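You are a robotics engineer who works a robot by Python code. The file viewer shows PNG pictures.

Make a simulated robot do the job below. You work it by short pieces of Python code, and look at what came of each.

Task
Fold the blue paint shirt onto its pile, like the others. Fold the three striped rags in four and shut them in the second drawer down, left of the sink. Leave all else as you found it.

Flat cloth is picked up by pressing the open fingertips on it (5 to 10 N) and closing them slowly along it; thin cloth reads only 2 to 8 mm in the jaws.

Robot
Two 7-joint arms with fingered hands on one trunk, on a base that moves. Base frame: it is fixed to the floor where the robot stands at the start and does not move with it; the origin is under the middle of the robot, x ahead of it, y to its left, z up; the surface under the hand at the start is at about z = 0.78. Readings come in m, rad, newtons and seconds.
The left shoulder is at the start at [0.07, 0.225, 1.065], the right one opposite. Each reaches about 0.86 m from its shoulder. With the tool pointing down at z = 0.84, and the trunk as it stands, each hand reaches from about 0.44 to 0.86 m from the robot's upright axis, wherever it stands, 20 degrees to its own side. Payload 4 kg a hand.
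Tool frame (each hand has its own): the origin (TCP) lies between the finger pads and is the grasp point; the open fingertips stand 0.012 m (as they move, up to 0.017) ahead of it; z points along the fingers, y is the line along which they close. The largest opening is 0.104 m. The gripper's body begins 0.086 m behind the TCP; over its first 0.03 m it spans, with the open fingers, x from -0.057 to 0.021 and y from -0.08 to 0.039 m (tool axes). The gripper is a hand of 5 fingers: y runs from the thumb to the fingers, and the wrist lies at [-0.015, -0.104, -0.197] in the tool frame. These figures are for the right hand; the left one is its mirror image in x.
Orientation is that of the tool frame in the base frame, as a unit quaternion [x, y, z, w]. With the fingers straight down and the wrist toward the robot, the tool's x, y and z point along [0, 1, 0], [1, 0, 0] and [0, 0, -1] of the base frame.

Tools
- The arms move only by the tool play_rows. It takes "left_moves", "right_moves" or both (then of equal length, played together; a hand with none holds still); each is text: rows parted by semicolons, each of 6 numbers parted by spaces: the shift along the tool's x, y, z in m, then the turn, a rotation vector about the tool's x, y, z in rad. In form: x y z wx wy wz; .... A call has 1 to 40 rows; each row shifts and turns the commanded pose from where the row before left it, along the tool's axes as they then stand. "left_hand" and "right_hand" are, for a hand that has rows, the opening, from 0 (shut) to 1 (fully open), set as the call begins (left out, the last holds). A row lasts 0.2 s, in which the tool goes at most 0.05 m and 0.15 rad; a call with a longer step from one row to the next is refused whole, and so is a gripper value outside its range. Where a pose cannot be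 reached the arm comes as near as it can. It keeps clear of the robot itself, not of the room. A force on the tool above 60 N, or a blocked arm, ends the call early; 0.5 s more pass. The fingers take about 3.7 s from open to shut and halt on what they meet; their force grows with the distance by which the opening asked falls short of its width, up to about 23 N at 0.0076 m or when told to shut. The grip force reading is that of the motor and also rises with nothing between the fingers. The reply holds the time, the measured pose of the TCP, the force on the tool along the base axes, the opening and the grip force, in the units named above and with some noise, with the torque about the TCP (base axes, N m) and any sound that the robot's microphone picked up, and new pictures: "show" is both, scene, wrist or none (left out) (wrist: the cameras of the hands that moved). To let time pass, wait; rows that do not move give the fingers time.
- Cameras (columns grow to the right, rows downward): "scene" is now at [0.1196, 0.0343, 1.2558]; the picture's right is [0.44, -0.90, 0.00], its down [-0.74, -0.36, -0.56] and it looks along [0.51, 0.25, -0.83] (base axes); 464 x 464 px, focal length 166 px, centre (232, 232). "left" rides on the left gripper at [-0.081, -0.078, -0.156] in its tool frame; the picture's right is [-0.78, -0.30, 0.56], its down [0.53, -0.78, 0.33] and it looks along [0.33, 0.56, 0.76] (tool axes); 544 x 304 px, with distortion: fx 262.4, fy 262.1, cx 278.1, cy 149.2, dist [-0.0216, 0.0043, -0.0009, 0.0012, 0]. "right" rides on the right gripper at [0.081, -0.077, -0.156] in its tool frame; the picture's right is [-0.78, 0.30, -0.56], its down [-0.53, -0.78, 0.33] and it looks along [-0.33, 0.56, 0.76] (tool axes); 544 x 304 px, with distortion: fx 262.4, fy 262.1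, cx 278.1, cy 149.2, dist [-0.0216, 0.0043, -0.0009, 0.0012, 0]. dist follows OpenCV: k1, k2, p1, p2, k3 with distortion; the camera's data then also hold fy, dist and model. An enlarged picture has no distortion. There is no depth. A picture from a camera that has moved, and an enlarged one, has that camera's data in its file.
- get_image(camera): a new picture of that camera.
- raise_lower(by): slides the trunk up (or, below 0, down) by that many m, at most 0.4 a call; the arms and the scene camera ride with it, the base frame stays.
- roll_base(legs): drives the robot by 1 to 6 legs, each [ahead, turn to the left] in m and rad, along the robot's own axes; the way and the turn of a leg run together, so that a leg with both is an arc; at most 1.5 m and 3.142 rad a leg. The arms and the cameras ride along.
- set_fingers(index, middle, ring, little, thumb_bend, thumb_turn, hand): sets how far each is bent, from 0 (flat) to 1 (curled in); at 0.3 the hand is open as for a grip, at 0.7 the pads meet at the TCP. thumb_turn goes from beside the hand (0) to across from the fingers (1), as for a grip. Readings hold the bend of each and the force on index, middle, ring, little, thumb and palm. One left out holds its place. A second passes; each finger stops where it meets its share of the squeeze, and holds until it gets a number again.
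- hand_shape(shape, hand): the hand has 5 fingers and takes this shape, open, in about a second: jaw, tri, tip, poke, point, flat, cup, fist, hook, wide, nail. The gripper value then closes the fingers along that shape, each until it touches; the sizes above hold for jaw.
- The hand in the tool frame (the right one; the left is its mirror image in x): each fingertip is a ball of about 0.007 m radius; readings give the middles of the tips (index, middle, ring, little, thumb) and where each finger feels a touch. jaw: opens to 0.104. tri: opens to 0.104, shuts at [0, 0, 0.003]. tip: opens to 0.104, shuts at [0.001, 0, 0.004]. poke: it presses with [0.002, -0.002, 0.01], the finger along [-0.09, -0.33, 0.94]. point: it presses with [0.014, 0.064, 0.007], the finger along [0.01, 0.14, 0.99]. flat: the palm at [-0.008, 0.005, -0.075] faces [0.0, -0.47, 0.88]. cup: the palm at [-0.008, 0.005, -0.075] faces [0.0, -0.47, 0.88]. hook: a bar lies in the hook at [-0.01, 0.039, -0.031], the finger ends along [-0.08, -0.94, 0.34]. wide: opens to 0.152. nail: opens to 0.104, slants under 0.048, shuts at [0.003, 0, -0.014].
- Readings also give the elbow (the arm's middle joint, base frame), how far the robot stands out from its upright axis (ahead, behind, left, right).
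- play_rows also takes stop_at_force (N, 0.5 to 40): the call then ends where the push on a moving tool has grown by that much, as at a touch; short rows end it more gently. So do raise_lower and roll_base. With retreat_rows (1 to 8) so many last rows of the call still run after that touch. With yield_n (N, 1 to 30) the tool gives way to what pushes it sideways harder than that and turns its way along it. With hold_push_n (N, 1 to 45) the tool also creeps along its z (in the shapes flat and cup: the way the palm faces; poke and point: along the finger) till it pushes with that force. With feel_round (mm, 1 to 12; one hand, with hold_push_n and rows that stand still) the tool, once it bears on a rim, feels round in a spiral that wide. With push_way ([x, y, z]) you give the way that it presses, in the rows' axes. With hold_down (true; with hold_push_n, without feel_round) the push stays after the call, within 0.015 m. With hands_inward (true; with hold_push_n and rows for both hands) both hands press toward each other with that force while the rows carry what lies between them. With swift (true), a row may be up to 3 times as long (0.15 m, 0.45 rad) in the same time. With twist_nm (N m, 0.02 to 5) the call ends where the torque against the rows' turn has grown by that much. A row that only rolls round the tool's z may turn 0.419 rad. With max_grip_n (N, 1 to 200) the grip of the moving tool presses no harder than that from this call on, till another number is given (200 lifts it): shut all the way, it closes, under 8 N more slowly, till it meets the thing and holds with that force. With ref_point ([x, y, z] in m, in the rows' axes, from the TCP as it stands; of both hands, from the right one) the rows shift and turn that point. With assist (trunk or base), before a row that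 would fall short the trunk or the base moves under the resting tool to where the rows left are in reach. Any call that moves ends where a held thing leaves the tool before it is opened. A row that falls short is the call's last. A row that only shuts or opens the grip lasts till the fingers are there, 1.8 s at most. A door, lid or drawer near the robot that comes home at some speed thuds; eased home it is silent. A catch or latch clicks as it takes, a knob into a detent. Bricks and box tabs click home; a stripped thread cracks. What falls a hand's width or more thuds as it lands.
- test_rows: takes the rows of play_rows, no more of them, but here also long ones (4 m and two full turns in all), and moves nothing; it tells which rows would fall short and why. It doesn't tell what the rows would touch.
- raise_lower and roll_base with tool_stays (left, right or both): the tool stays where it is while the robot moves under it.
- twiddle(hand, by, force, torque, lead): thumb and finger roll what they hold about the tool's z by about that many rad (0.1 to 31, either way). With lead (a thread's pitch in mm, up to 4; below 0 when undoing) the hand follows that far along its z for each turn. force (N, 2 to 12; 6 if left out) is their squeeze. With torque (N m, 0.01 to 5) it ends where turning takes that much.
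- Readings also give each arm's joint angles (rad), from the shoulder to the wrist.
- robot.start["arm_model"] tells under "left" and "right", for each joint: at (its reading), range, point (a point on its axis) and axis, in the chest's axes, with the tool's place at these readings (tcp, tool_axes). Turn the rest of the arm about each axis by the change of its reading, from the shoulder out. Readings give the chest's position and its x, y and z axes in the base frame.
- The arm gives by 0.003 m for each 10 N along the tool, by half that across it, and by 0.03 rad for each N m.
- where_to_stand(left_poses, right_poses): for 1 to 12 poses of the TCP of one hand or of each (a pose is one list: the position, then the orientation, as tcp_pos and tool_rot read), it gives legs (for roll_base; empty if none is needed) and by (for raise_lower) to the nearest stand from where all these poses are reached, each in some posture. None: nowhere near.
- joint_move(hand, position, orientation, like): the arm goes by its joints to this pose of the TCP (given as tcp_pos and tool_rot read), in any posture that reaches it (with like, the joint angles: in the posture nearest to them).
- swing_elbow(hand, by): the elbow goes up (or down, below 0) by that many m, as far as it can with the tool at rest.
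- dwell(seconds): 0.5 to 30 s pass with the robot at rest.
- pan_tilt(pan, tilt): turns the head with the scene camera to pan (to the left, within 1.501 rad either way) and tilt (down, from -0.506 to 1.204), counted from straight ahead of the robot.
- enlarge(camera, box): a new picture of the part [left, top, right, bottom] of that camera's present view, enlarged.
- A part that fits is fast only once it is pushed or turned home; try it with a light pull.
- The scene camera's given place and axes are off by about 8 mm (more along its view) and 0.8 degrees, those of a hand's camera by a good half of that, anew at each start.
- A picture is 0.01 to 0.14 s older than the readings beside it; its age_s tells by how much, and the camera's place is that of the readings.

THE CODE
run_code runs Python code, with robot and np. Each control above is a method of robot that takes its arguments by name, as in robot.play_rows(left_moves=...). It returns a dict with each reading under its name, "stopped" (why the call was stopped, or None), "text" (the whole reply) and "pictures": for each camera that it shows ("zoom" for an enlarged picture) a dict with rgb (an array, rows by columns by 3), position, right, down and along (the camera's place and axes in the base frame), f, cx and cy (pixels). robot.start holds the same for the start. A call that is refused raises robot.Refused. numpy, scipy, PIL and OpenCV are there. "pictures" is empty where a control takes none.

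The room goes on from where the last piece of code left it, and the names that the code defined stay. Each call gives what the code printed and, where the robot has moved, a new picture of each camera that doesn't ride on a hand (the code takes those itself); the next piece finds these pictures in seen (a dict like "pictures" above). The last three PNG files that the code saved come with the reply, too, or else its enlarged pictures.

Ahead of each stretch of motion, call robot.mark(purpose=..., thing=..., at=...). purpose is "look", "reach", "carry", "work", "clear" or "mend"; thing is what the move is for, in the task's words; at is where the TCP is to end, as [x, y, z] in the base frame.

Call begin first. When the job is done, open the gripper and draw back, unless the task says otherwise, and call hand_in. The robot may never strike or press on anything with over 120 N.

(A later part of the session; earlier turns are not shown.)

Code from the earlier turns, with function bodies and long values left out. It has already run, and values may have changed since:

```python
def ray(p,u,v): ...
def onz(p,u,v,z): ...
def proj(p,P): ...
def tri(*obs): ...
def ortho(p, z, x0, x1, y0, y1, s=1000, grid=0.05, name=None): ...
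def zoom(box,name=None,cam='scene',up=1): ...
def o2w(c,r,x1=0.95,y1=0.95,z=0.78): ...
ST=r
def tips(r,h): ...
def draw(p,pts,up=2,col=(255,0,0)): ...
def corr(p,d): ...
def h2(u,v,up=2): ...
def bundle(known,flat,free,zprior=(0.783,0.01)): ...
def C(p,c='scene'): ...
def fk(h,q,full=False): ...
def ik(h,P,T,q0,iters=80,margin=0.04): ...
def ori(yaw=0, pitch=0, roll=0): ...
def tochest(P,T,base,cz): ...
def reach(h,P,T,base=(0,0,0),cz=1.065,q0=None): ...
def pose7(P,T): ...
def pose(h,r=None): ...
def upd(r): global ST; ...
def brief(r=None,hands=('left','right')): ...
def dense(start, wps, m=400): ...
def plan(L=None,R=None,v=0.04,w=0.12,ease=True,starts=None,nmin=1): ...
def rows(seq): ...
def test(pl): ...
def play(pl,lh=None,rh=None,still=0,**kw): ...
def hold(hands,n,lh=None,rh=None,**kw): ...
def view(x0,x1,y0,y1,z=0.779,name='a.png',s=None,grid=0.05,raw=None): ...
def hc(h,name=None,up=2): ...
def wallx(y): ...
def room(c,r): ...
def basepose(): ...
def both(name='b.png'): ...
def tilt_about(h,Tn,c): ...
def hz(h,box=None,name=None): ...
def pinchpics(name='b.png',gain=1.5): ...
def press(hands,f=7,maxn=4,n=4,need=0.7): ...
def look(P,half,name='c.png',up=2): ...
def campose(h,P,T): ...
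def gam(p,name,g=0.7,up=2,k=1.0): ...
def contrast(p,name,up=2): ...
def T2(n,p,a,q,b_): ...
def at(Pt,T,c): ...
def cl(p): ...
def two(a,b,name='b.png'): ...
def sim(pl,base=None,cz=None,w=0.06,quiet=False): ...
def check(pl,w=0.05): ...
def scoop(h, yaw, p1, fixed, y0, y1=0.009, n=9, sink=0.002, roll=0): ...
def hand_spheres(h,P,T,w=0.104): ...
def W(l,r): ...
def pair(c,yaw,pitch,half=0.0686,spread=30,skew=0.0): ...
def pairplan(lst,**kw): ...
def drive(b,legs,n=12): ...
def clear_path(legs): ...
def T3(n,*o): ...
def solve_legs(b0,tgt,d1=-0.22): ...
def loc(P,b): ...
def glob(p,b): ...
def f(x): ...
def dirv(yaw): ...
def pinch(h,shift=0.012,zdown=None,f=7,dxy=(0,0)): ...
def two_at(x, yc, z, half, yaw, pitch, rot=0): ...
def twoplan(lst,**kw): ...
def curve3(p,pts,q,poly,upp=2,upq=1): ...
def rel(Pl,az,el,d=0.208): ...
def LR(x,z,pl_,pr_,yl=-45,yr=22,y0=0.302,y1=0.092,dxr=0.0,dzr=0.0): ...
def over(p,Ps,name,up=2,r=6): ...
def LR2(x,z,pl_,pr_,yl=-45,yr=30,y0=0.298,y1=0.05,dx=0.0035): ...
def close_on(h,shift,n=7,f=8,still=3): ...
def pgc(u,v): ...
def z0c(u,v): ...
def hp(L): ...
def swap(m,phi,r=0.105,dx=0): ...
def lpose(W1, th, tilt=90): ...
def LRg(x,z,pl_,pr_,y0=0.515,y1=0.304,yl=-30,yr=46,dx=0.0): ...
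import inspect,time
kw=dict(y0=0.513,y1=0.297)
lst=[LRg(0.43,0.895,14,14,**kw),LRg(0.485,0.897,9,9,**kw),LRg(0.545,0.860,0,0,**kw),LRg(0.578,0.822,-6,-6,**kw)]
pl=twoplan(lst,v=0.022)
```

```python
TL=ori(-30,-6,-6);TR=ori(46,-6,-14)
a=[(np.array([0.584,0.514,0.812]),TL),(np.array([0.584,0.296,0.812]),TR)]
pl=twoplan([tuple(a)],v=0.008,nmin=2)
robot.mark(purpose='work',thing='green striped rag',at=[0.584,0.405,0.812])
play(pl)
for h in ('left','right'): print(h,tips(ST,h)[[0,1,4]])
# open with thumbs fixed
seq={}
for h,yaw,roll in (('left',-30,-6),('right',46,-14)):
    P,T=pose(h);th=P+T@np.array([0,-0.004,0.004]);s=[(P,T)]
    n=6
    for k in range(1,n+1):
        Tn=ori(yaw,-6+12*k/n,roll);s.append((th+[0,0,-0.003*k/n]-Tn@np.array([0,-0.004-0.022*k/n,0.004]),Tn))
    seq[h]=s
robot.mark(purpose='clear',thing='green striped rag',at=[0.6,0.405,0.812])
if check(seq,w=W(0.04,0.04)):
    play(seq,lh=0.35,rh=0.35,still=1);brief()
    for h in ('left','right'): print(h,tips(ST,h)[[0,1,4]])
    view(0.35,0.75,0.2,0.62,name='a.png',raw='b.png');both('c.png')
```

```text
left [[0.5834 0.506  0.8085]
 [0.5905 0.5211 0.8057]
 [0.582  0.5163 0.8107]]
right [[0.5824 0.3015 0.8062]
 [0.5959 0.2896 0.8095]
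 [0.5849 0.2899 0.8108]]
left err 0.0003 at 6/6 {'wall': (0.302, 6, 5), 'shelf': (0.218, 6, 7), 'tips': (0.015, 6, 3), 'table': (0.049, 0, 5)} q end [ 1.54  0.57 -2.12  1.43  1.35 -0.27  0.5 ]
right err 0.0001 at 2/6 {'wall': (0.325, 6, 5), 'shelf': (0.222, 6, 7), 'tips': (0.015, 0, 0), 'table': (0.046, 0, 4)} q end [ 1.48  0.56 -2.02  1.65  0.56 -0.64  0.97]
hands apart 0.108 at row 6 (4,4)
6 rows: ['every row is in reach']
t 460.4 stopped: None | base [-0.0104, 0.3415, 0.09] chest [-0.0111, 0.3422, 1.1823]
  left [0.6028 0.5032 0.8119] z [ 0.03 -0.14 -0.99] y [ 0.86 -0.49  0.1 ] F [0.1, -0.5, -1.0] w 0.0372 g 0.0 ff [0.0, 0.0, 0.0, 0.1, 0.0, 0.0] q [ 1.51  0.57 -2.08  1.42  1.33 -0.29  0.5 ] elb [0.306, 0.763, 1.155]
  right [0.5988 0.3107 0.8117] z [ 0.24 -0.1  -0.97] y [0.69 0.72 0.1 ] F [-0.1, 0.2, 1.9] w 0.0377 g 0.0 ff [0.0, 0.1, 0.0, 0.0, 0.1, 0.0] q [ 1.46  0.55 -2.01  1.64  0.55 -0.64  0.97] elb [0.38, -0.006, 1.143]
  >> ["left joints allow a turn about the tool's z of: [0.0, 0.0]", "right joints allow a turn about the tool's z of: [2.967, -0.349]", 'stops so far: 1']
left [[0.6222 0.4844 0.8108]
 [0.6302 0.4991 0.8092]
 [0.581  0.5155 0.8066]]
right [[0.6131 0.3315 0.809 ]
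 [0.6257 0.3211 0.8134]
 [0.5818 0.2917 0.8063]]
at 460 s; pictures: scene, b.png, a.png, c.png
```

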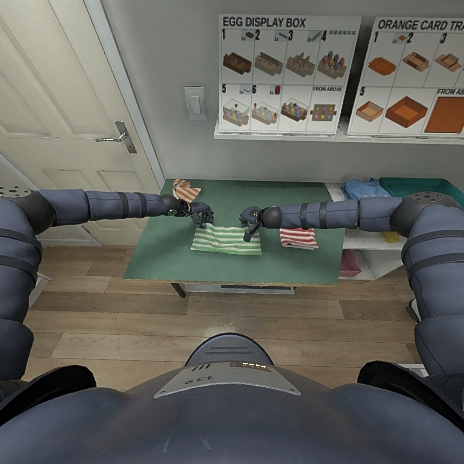

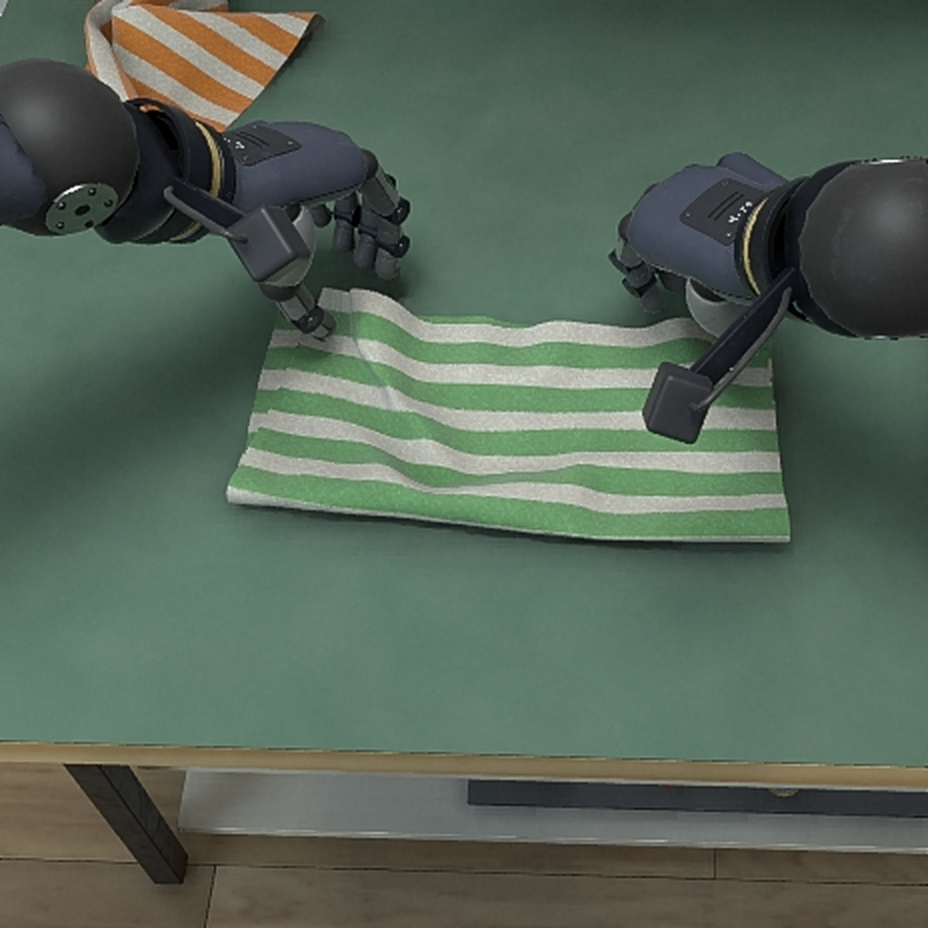

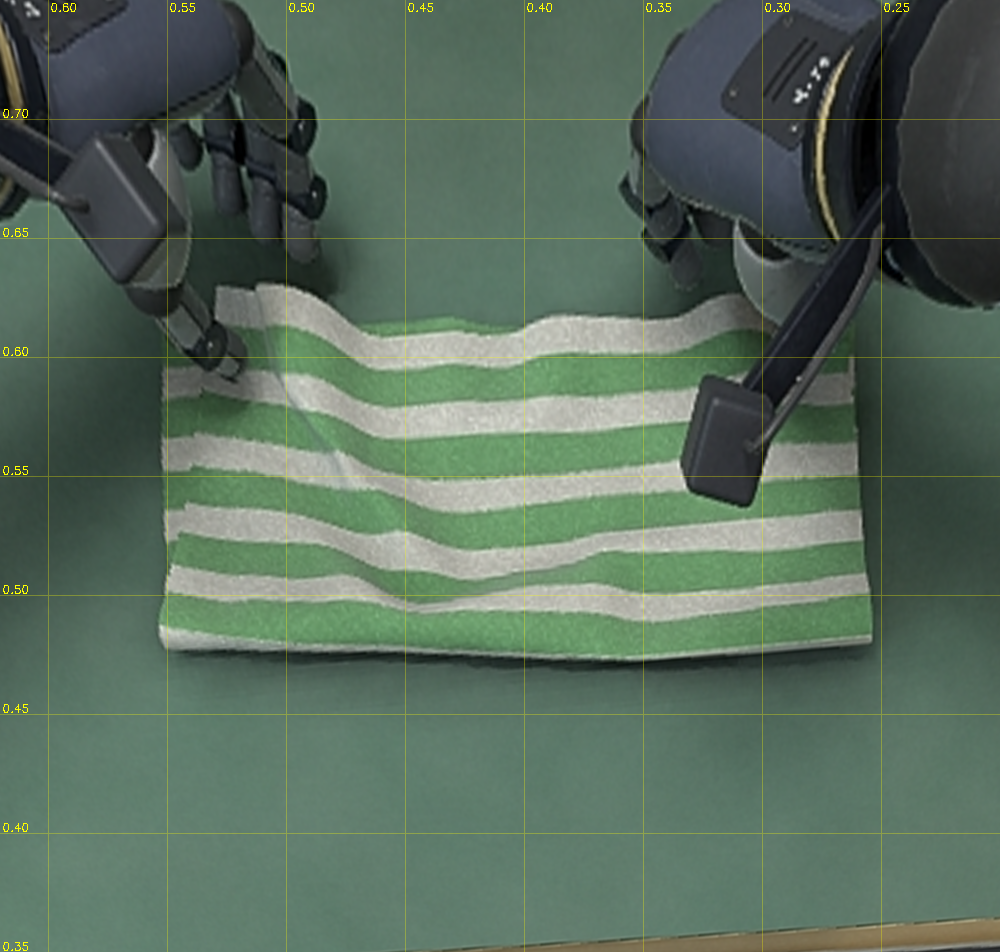

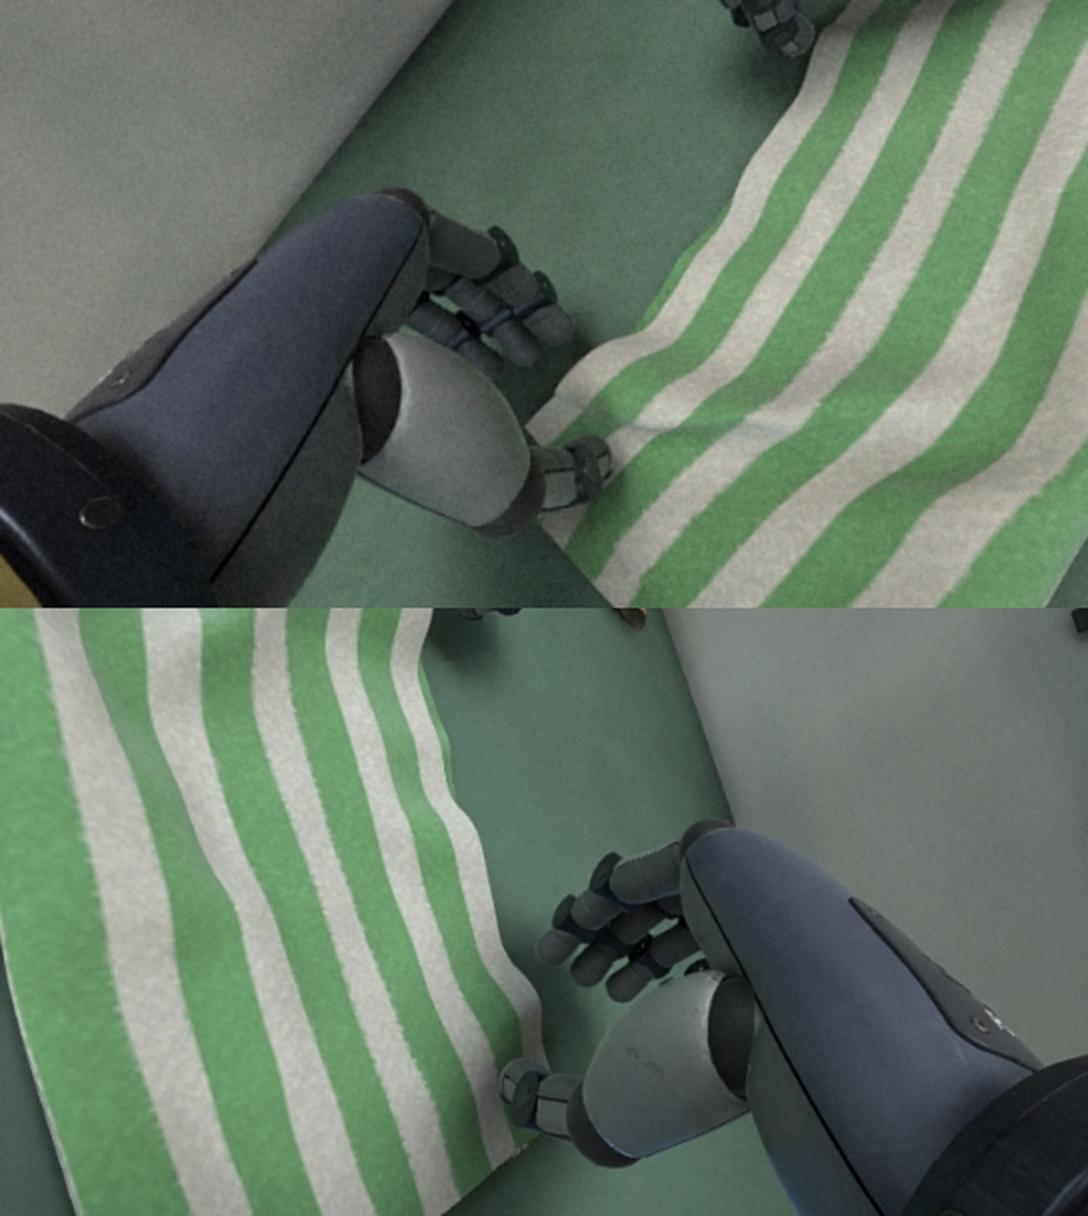

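```python
TL=ori(-30,10,-6);TR=ori(46,10,-14)
def tp(h,T,Pw):
    P0,T0=pose(h);c=T0.T@(tips(ST,h)[4]-P0);return at(Pw,T,c)
L=[tp('left',TL,[0.582,0.517,0.7925]),tp('left',TL,[0.582,0.527,0.7915]),tp('left',TL,[0.583,0.536,0.792]),tp('left',TL,[0.586,0.542,0.803]),tp('left',TL,[0.575,0.57,0.86])]
R=[tp('right',TR,[0.583,0.291,0.7925]),tp('right',TR,[0.583,0.289,0.7915]),tp('right',TR,[0.584,0.287,0.792]),tp('right',TR,[0.587,0.286,0.803]),tp('right',TR,[0.575,0.29,0.86])]
p1=plan(L=L[:4],R=R[:4],v=0.006)
st={h:p1[h][-1] for h in p1}
p2=plan(L=L[4:],R=R[4:],v=0.025,starts=st)
pl={h:p1[h]+p2[h][1:] for h in p1}
if check(pl,w=W(0.04,0.04)):
    robot.mark(purpose='work',thing='green striped rag',at=[0.6,0.53,0.80])
    play(pl);brief()
    view(0.35,0.75,0.2,0.62,name='a.png',raw='b.png')
```

```text
left err 0.0003 at 13/13 {'wall': (0.298, 9, 5), 'shelf': (0.197, 13, 6), 'tips': (0.0, 4, 3), 'table': (0.047, 4, 4)} q end [ 1.67  0.74 -2.18  1.54  1.59 -0.21  0.24]
right err 0.0002 at 8/13 {'wall': (0.324, 9, 5), 'shelf': (0.192, 13, 7), 'tips': (0.0, 4, 3), 'table': (0.044, 4, 4)} q end [ 1.53  0.64 -1.97  1.79  0.53 -0.68  1.  ]
hands apart 0.107 at row 0 (4,4)
13 rows: ['every row is in reach']
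t 463.5 stopped: None | base [-0.0104, 0.3415, 0.09] chest [-0.0112, 0.3422, 1.1771]
  left [0.5952 0.5581 0.8676] z [ 0.1  -0.18 -0.98] y [ 0.85 -0.49  0.18] F [-0.5, -0.4, -0.6] w 0.0372 g 0.0 ff [0.1, 0.0, 0.0, 0.1, 0.1, 0.0] q [ 1.59  0.79 -2.02  1.56  1.51 -0.3   0.24] elb [0.261, 0.816, 1.172]
  right [0.592  0.3083 0.868 ] z [ 0.29 -0.04 -0.96] y [0.68 0.71 0.18] F [1.9, 0.2, 0.2] w 0.0377 g 0.1 ff [0.0, 0.1, 0.0, 0.0, 0.0, 0.1] q [ 1.55  0.65 -1.97  1.8   0.55 -0.68  0.99] elb [0.369, -0.034, 1.163]
  >> ["left joints allow a turn about the tool's z of: [0.0, 0.0]", "right joints allow a turn about the tool's z of: [2.618, -0.349]", 'stops so far: 1']
at 463 s; pictures: scene, b.png, a.png
```

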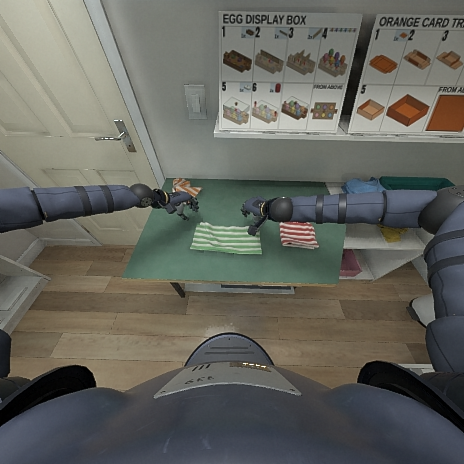

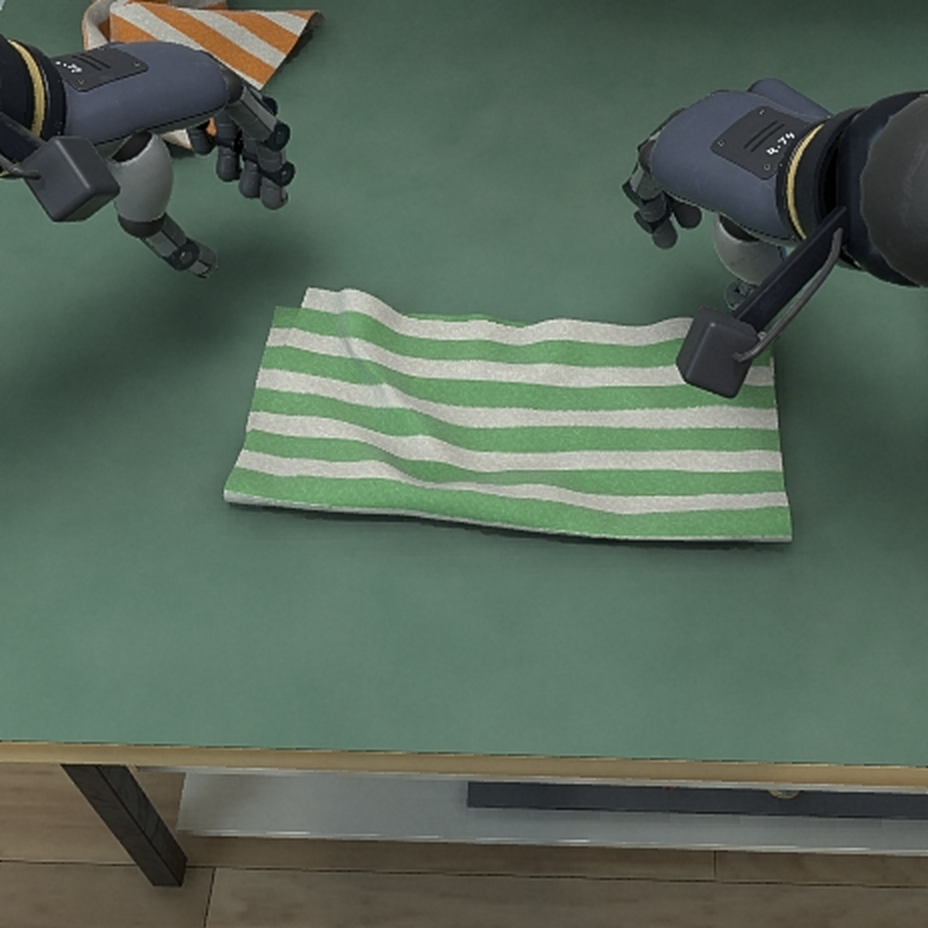

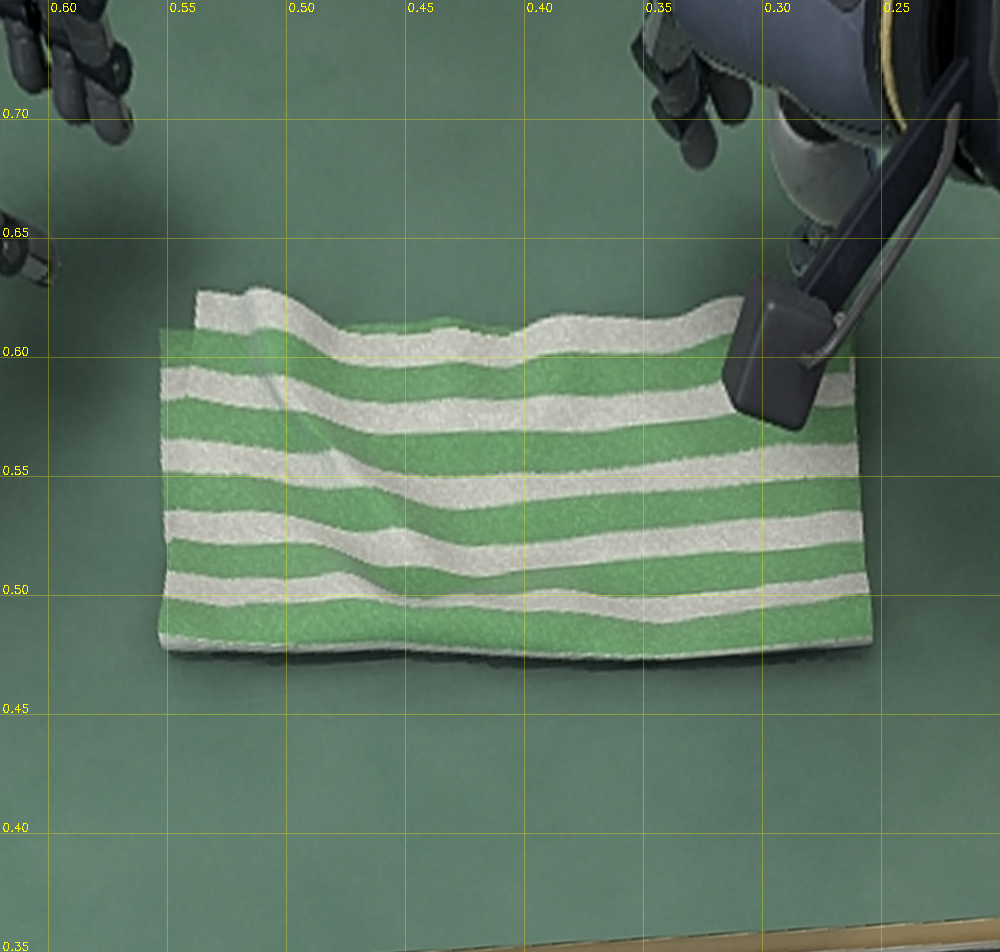

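```python
TR=ori(90,-3,0)
R=[(np.array([0.555,0.47,0.86]),ori(80,0,-3)),(np.array([0.543,0.527,0.828]),TR),(np.array([0.543,0.528,0.803]),TR)]
L=[(np.array([0.56,0.68,0.90]),ori(-20,14,-3)),(np.array([0.555,0.72,0.905]),ori(-15,16,0)),(np.array([0.555,0.725,0.905]),ori(-15,16,0))]
pl=plan(L=L,R=R,v=0.032)
ok=check(pl,w=W(0.04,0.05))
# test the fold arc from there
arc=[(np.array([0.543,0.49,0.845]),ori(90,2)),(np.array([0.543,0.425,0.885]),ori(90,12)),(np.array([0.543,0.36,0.865]),ori(90,18)),(np.array([0.543,0.322,0.82]),ori(90,18))]
p2=plan(R=arc,starts={'right':R[-1]},v=0.022)
sim({'right':pl['right']+p2['right'][1:]},w=0.01)
```

```text
left err 0.0002 at 3/10 {'wall': (0.309, 0, 5), 'shelf': (0.198, 0, 6), 'tips': (0.069, 0, 3), 'table': (0.116, 0, 4)} q end [ 1.62  1.22 -1.98  1.76  1.04 -0.33  0.57]
right err 0.0003 at 4/10 {'wall': (0.334, 0, 5), 'shelf': (0.183, 8, 11), 'tips': (0.008, 10, 0), 'table': (0.042, 10, 4)} q end [ 1.39 -0.05 -1.88  0.89  2.04 -0.74 -0.76]
hands apart 0.116 at row 8 (0,5)
10 rows: ['every row is in reach']
right err 0.0003 at 24/24 {'wall': (0.341, 0, 5), 'shelf': (0.18, 15, 11), 'tips': (0.009, 10, 0), 'table': (0.042, 10, 4)} q end [ 1.16  0.68 -1.56  1.37  2.28 -0.73 -1.32]
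hands apart -0.012 at row 9 (3,5)
at 463 s; pictures: scene
```

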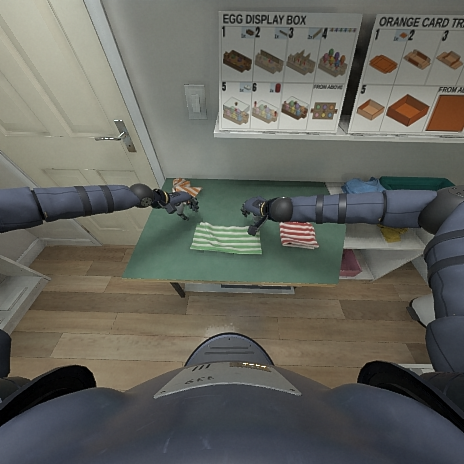

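```python
robot.mark(purpose='reach',thing='green striped rag',at=[0.543,0.528,0.803])
play(pl,rh=0.45,still=1);brief();print(tips(ST,'right'))
view(0.42,0.70,0.40,0.68,name='a.png',raw='b.png');hc('right','c.png')
```

```text
t 466.6 stopped: None | base [-0.0104, 0.3415, 0.09] chest [-0.0113, 0.3425, 1.1797]
  left [0.5555 0.7259 0.9047] z [ 0.27 -0.07 -0.96] y [ 0.93 -0.25  0.28] F [-0.4, -1.9, 1.1] w 0.0372 g 0.0 ff [0.0, 0.0, 0.0, 0.0, 0.0, 0.0] q [ 1.58  1.22 -1.94  1.75  1.03 -0.33  0.56] elb [0.139, 0.887, 1.174]
  right [0.5432 0.5274 0.802 ] z [-0.   -0.05 -1.  ] y [ 0.    1.   -0.05] F [0.4, -1.2, 1.0] w 0.0456 g 0.0 ff [0.1, 0.0, 0.0, 0.1, 0.0, 0.1] q [ 1.34 -0.04 -1.79  0.88  1.93 -0.77 -0.74] elb [0.394, 0.187, 1.1]
  >> ["left joints allow a turn about the tool's z of: [0.0, -2.793]", "right joints allow a turn about the tool's z of: [0.349, -0.349]", 'stops so far: 1']
[[0.5375 0.5576 0.7963]
 [0.5544 0.5584 0.7961]
 [0.5705 0.5586 0.801 ]
 [0.586  0.561  0.8112]
 [0.5423 0.4969 0.8003]]
at 467 s; pictures: scene, b.png, a.png, c.png
```

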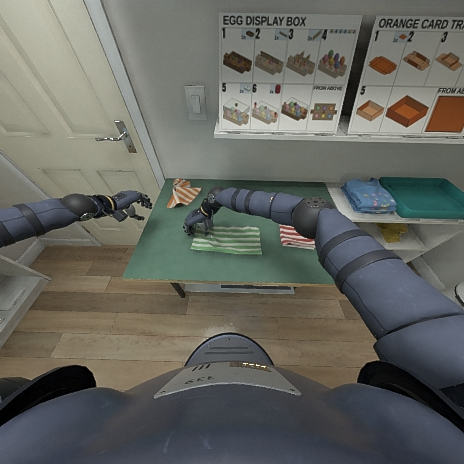

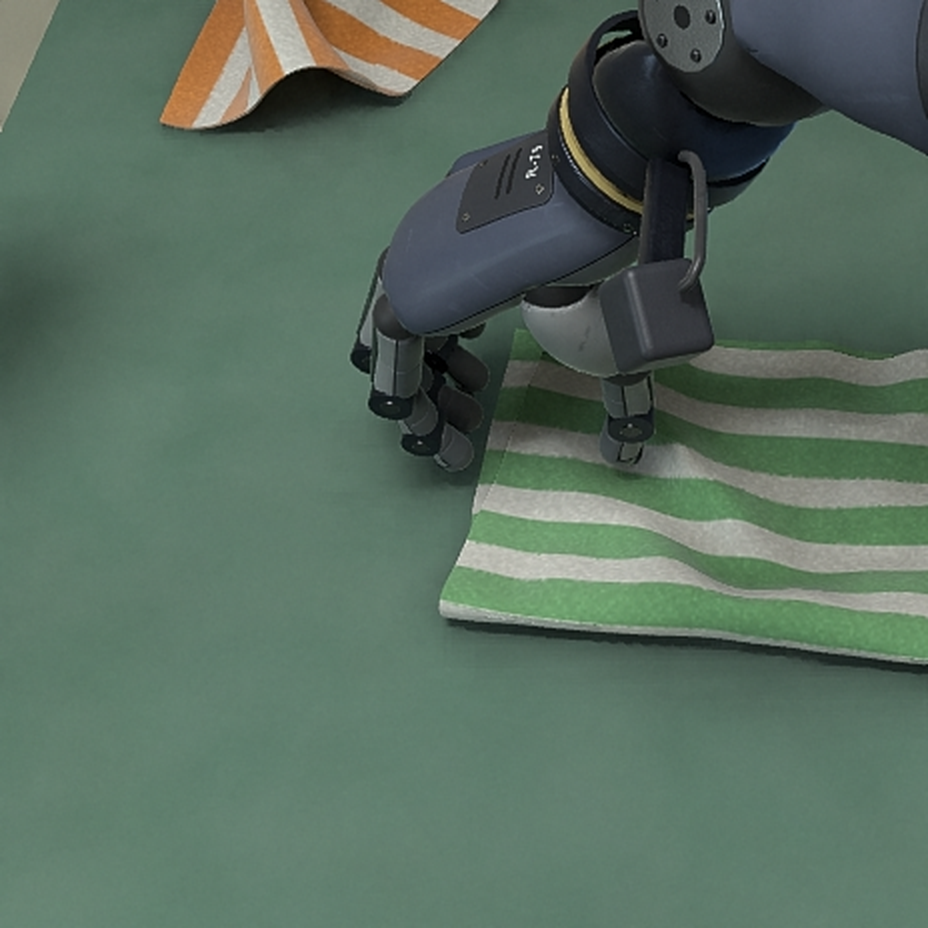

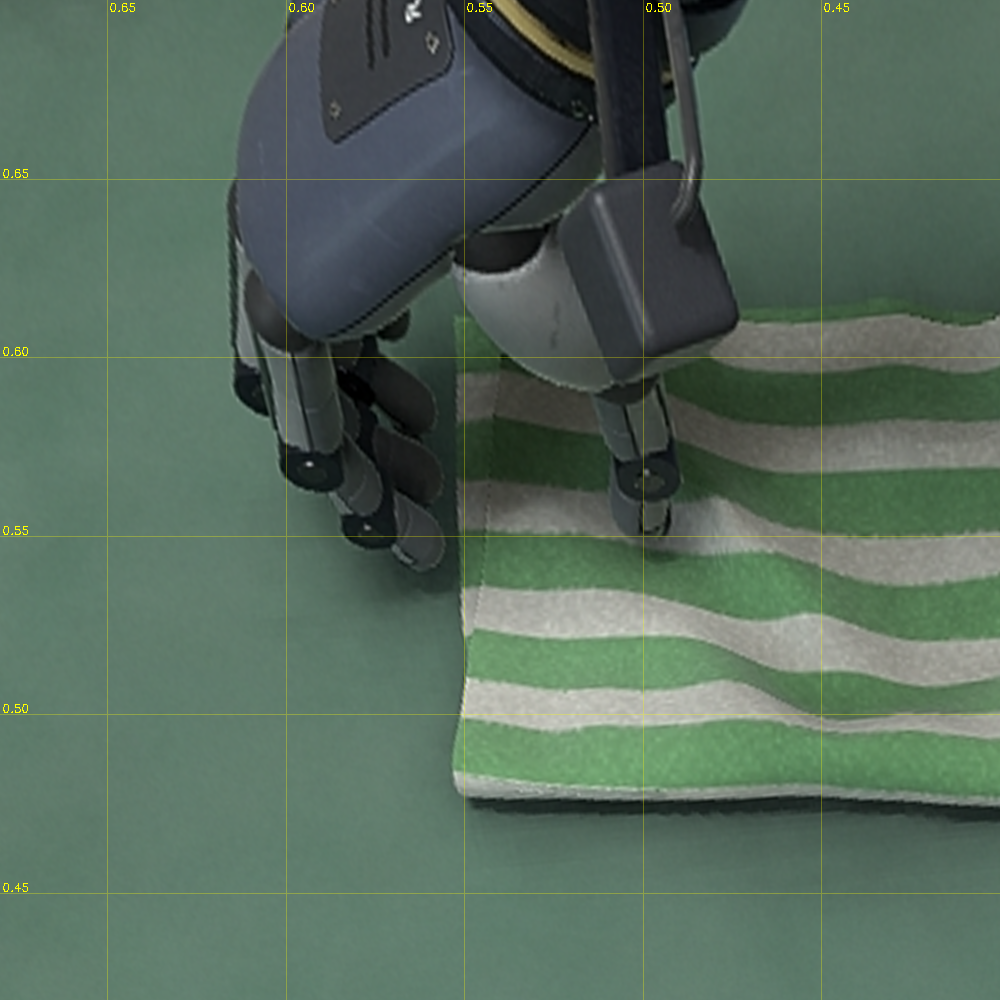

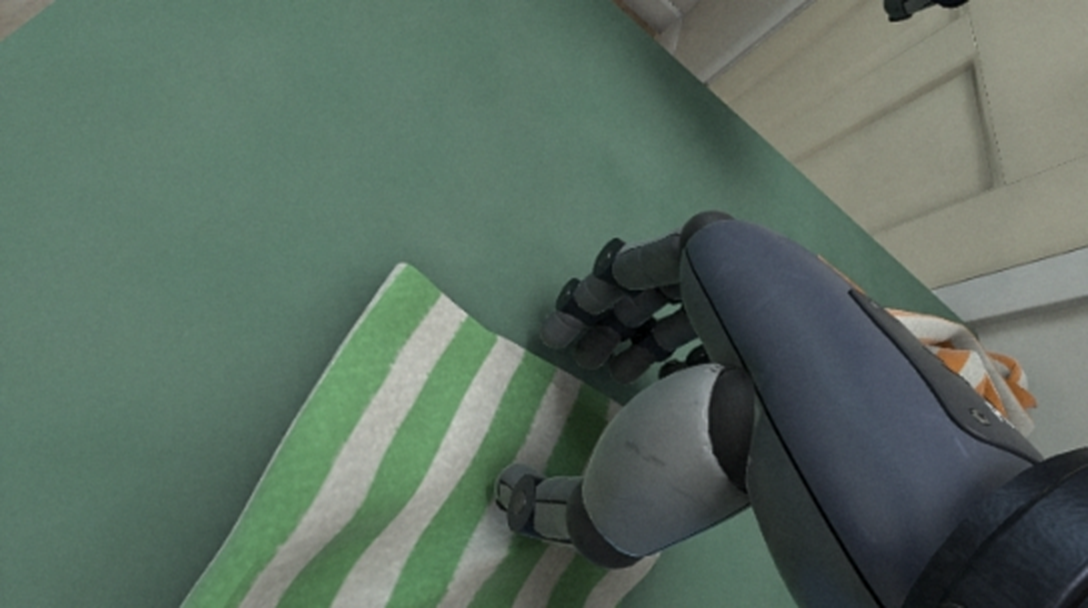

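```python
robot.mark(purpose='reach',thing='green striped rag',at=[0.543,0.509,0.792])
press(['right'],f=8);brief(hands=('right',));print(tips(ST,'right'))
close_on('right',-0.019)
view(0.42,0.70,0.38,0.66,name='a.png',raw='b.png');hc('right','c.png')
```

```text
t 468.5 stopped: None | base [-0.0104, 0.3415, 0.09] chest [-0.0118, 0.3423, 1.1798]
  right [0.5427 0.5276 0.7935] z [ 0.   -0.05 -1.  ] y [ 0.    1.   -0.05] F [0.9, 0.5, 7.1] w 0.0458 g 0.1 ff [3.2, 0.5, 0.1, 0.0, 0.1, 0.1] q [ 1.32 -0.04 -1.78  0.86  1.92 -0.77 -0.76] elb [0.392, 0.189, 1.093]
  >> ["right joints allow a turn about the tool's z of: [0.175, -0.349]", 'stops so far: 1']
[[0.5369 0.5578 0.7878]
 [0.5538 0.5587 0.7877]
 [0.5699 0.5589 0.7926]
 [0.5854 0.5613 0.8028]
 [0.5419 0.4971 0.7918]]
t 471.0 stopped: None | base [-0.0104, 0.3415, 0.09] chest [-0.0121, 0.3423, 1.1797]
  right [0.5432 0.5095 0.7939] z [ 0.   -0.05 -1.  ] y [ 0.    1.   -0.05] F [1.7, 2.9, 7.7] w 0.0 g 11.4 ff [0.1, 2.9, 0.0, 0.0, 0.1, 0.0] q [ 1.32  0.02 -1.78  0.94  1.91 -0.76 -0.75] elb [0.396, 0.169, 1.095]
  >> ["right joints allow a turn about the tool's z of: [0.175, -0.524]", 'stops so far: 1']
[[0.0054, 0.0071, 0.0045], [-0.0106, 0.0032, 0.0054], [-0.026, -0.0004, 0.0006], [-0.0437, 0.0017, -0.0137], [0.0003, -0.0109, 0.0037]] [0.68, 0.7, 0.72, 0.72, 0.7, 1.0]
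at 472 s; pictures: scene, b.png, a.png, c.png
```

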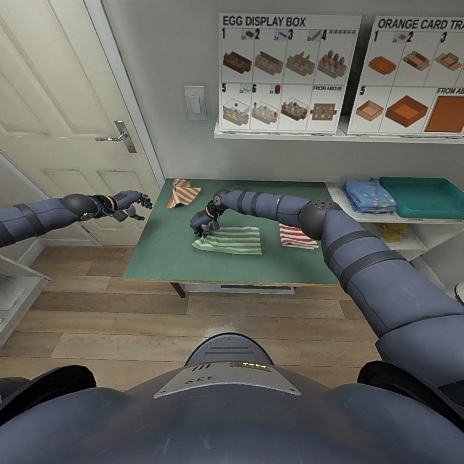

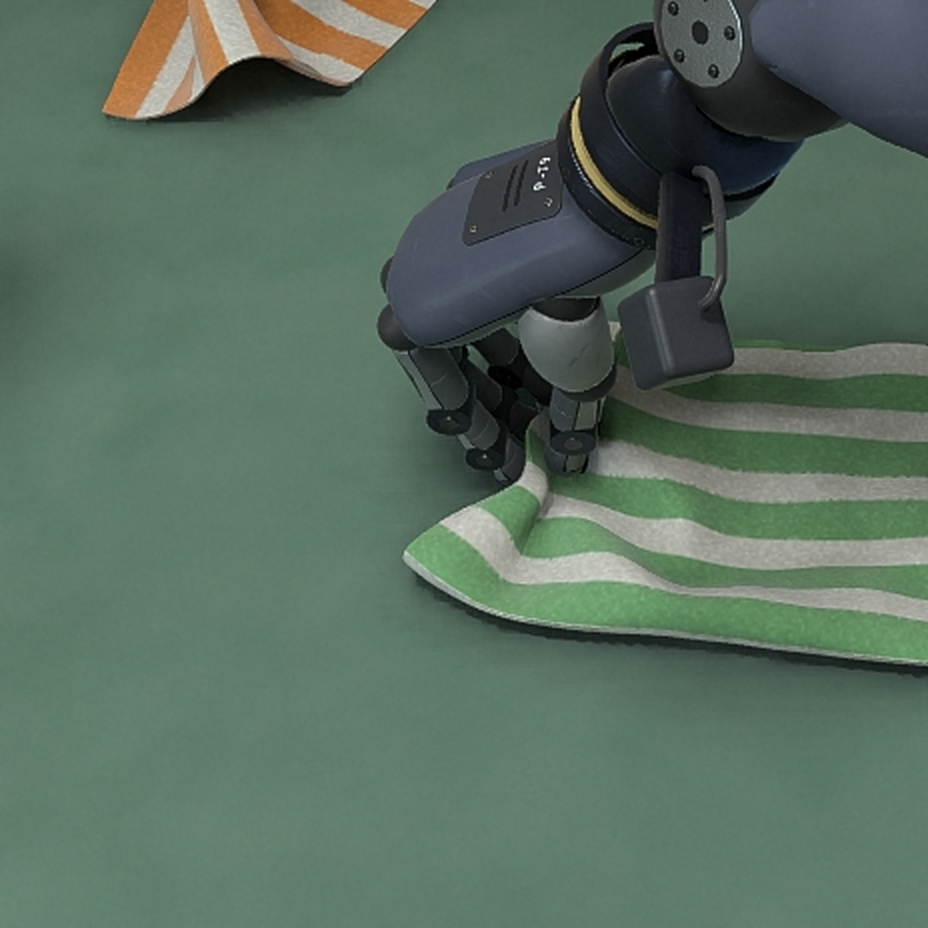

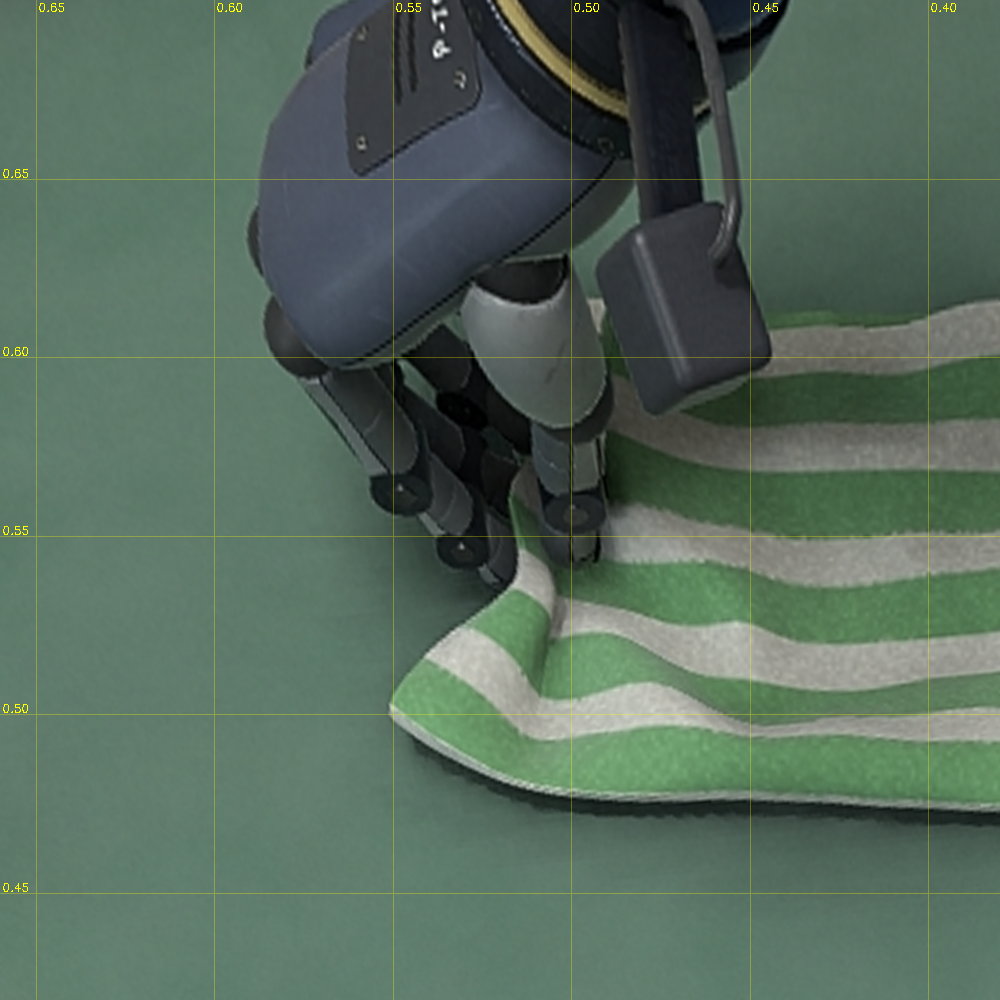

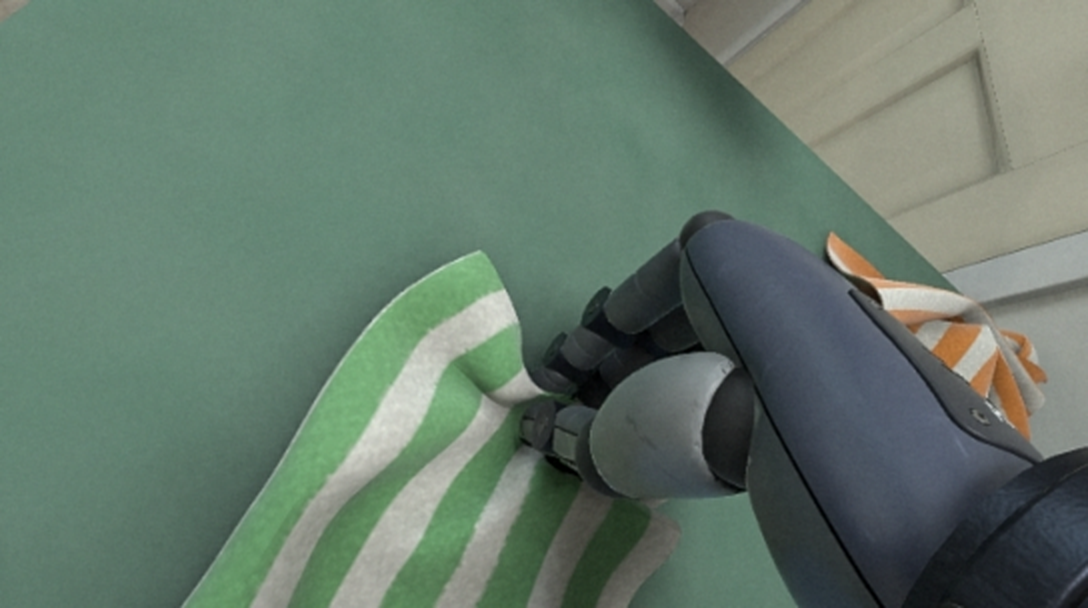

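```python
arc=[(np.array([0.543,0.498,0.815]),ori(90,-3)),(np.array([0.543,0.465,0.858]),ori(90,2)),(np.array([0.543,0.405,0.882]),ori(90,10)),(np.array([0.543,0.350,0.860]),ori(90,14)),(np.array([0.543,0.324,0.822]),ori(90,12))]
pl=plan(R=arc,v=0.02)
if check(pl,w=W(0.04,0.01)):
    robot.mark(purpose='work',thing='green striped rag',at=[0.543,0.324,0.822])
    play(pl,still=1);brief(hands=('right',))
    view(0.42,0.70,0.20,0.48,name='a.png',raw='b.png');hc('right','c.png')
```

```text
right err 0.0002 at 14/14 {'wall': (0.369, 0, 7), 'shelf': (0.179, 5, 11), 'tips': (0.0, 0, 0), 'table': (0.033, 0, 4)} q end [ 1.2   0.65 -1.57  1.39  2.1  -0.75 -1.14]
hands apart 0.147 at row 0 (0,7)
14 rows: ['every row is in reach']
t 474.9 stopped: None | base [-0.0104, 0.3415, 0.09] chest [-0.0114, 0.3423, 1.1789]
  right [0.5432 0.3227 0.8198] z [-0.    0.21 -0.98] y [0.   0.98 0.21] F [-0.7, -0.7, 2.6] w 0.0 g 23.2 ff [0.0, 0.1, 0.0, 0.0, 0.1, 0.0] q [ 1.19  0.65 -1.55  1.39  2.09 -0.76 -1.14] elb [0.35, -0.034, 1.077]
  >> ["right joints allow a turn about the tool's z of: [0.349, -2.094]", 'stops so far: 1']
at 475 s; pictures: scene, b.png, a.png, c.png
```

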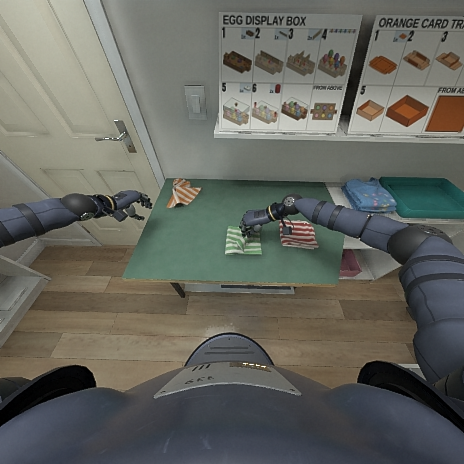

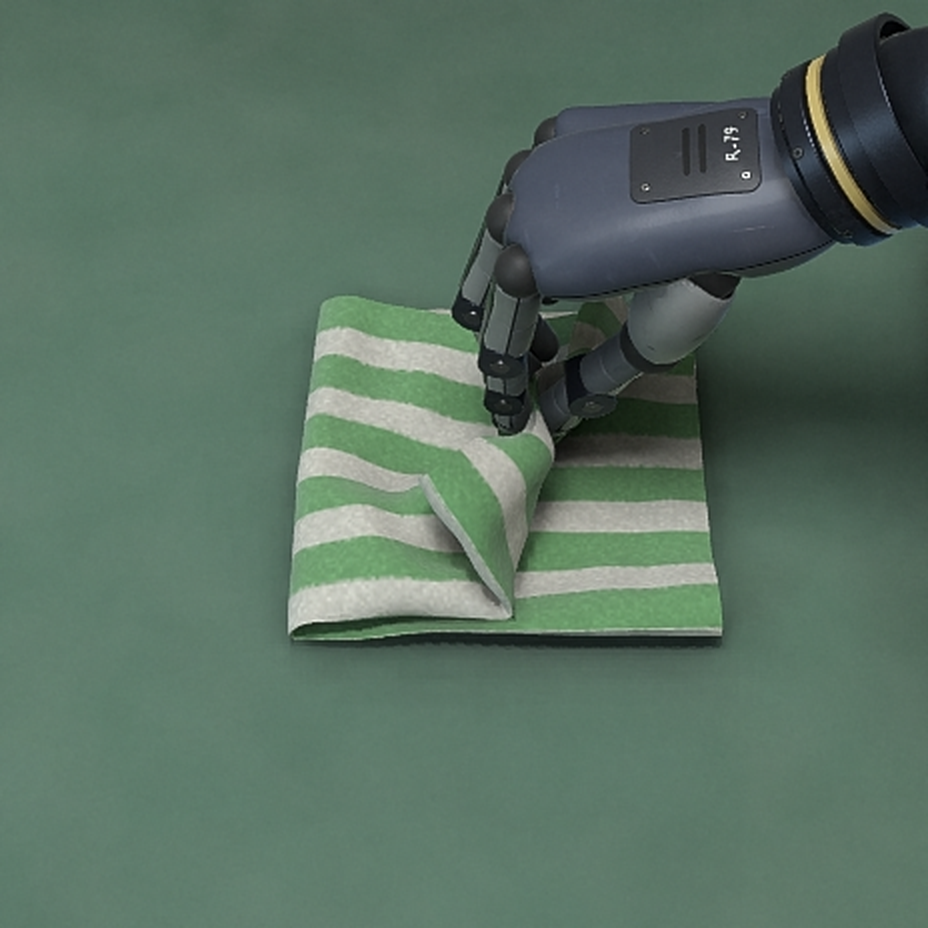

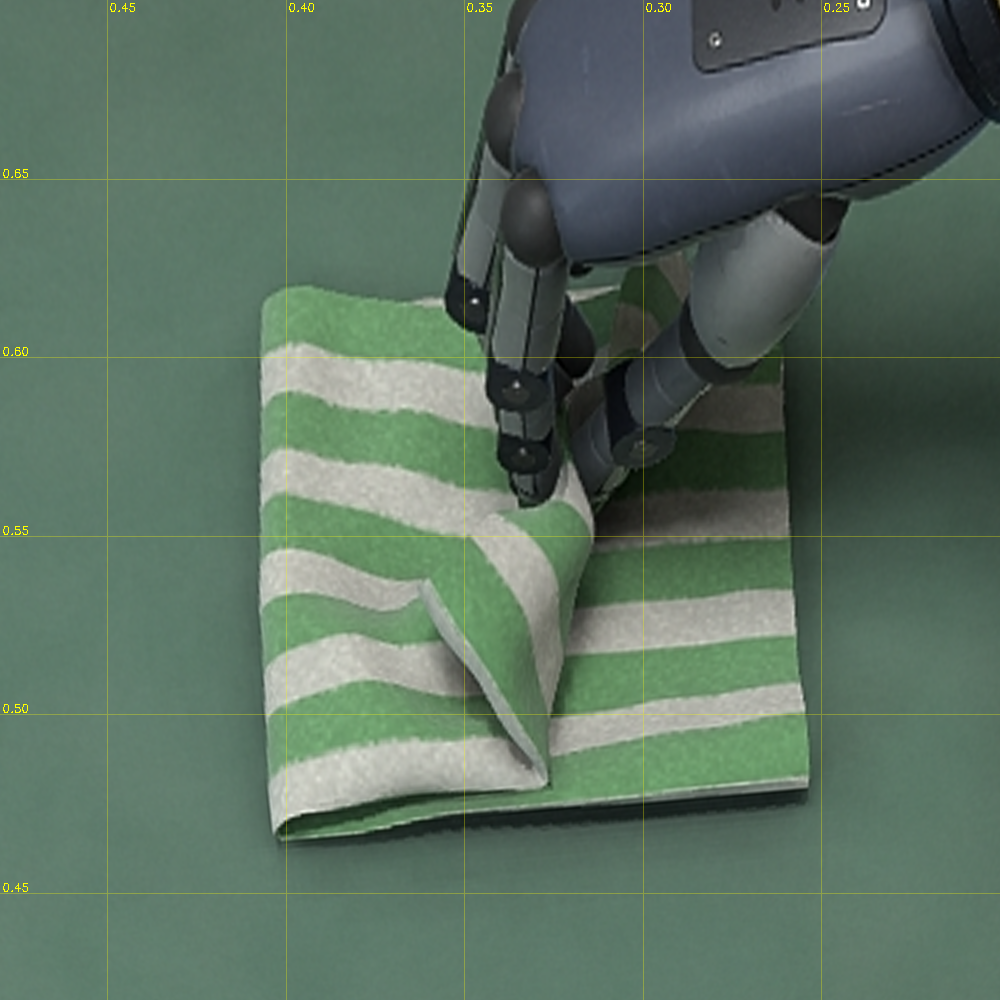

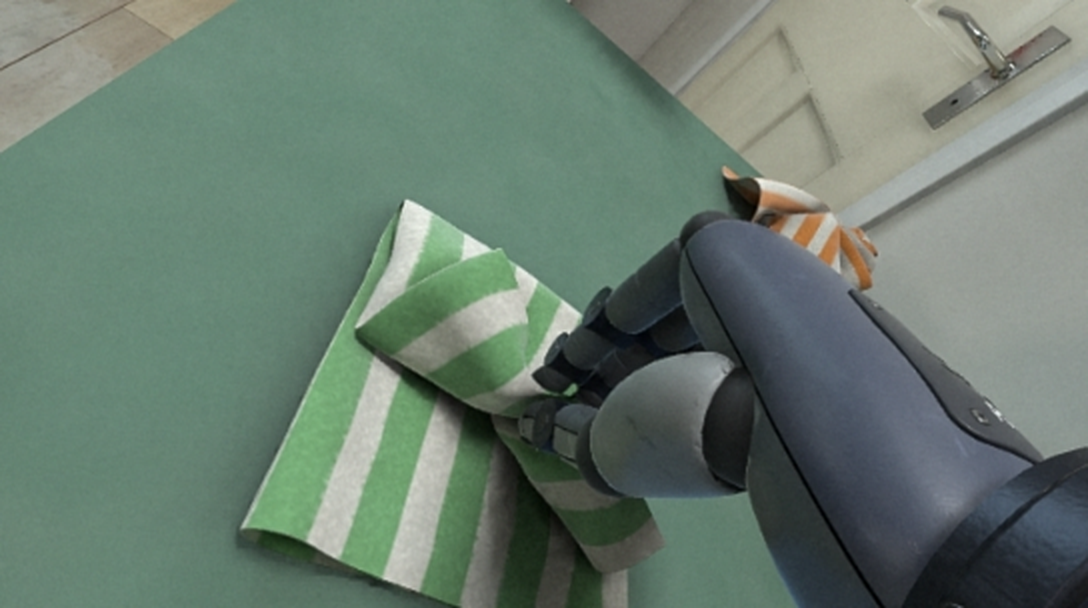

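```python
P,T=pose('right');th=P+T@np.array([0,-0.009,0.004]);s=[(P,T)]
n=10
for k in range(1,n+1):
    a=k/n;Tn=ori(90,12-26*min(1,a*1.15));yo=-0.009-0.030*a
    s.append((th+[0,-0.004*a,0.013*a]-Tn@np.array([0,yo,0.004]),Tn))
pl={'right':s}
print(np.round([p+t@np.array([0,0.008+0.031*i/n,0.004]) for i,(p,t) in enumerate(s)],3))
if check(pl,w=W(0.04,0.06)):
    robot.mark(purpose='clear',thing='green striped rag',at=[float(x) for x in s[-1][0]])
    play(pl,rh=0.6,still=1);brief(hands=('right',));print(tips(ST,'right'))
    view(0.42,0.70,0.20,0.48,name='a.png',raw='b.png');hc('right','c.png')
```

```text
[[0.543 0.331 0.818]
 [0.543 0.337 0.819]
 [0.543 0.343 0.82 ]
 [0.543 0.349 0.82 ]
 [0.543 0.355 0.819]
 [0.543 0.36  0.818]
 [0.543 0.366 0.816]
 [0.543 0.371 0.814]
 [0.543 0.376 0.811]
 [0.543 0.381 0.808]
 [0.543 0.386 0.808]]
right err 0.0001 at 1/10 {'wall': (0.377, 10, 7), 'shelf': (0.185, 10, 11), 'tips': (0.018, 0, 3), 'table': (0.049, 9, 4)} q end [ 1.46  0.38 -1.85  1.33  1.79 -0.9  -0.63]
hands apart 0.285 at row 10 (4,7)
10 rows: ['every row is in reach']
t 477.2 stopped: None | base [-0.0104, 0.3415, 0.09] chest [-0.0113, 0.3423, 1.1794]
  right [0.5431 0.3493 0.821 ] z [ 0.   -0.24 -0.97] y [ 0.    0.97 -0.24] F [0.1, 0.1, 0.4] w 0.0617 g 0.1 ff [0.0, 0.0, 0.1, 0.1, 0.0, 0.0] q [ 1.46  0.38 -1.85  1.34  1.79 -0.9  -0.62] elb [0.399, 0.049, 1.14]
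  >> ["right joints allow a turn about the tool's z of: [3.316, -1.222]", 'stops so far: 1']
[[0.5376 0.3855 0.8072]
 [0.5537 0.3854 0.8078]
 [0.5701 0.3866 0.8112]
 [0.5861 0.391  0.8224]
 [0.5427 0.3099 0.8273]]
at 477 s; pictures: scene, b.png, a.png, c.png
```

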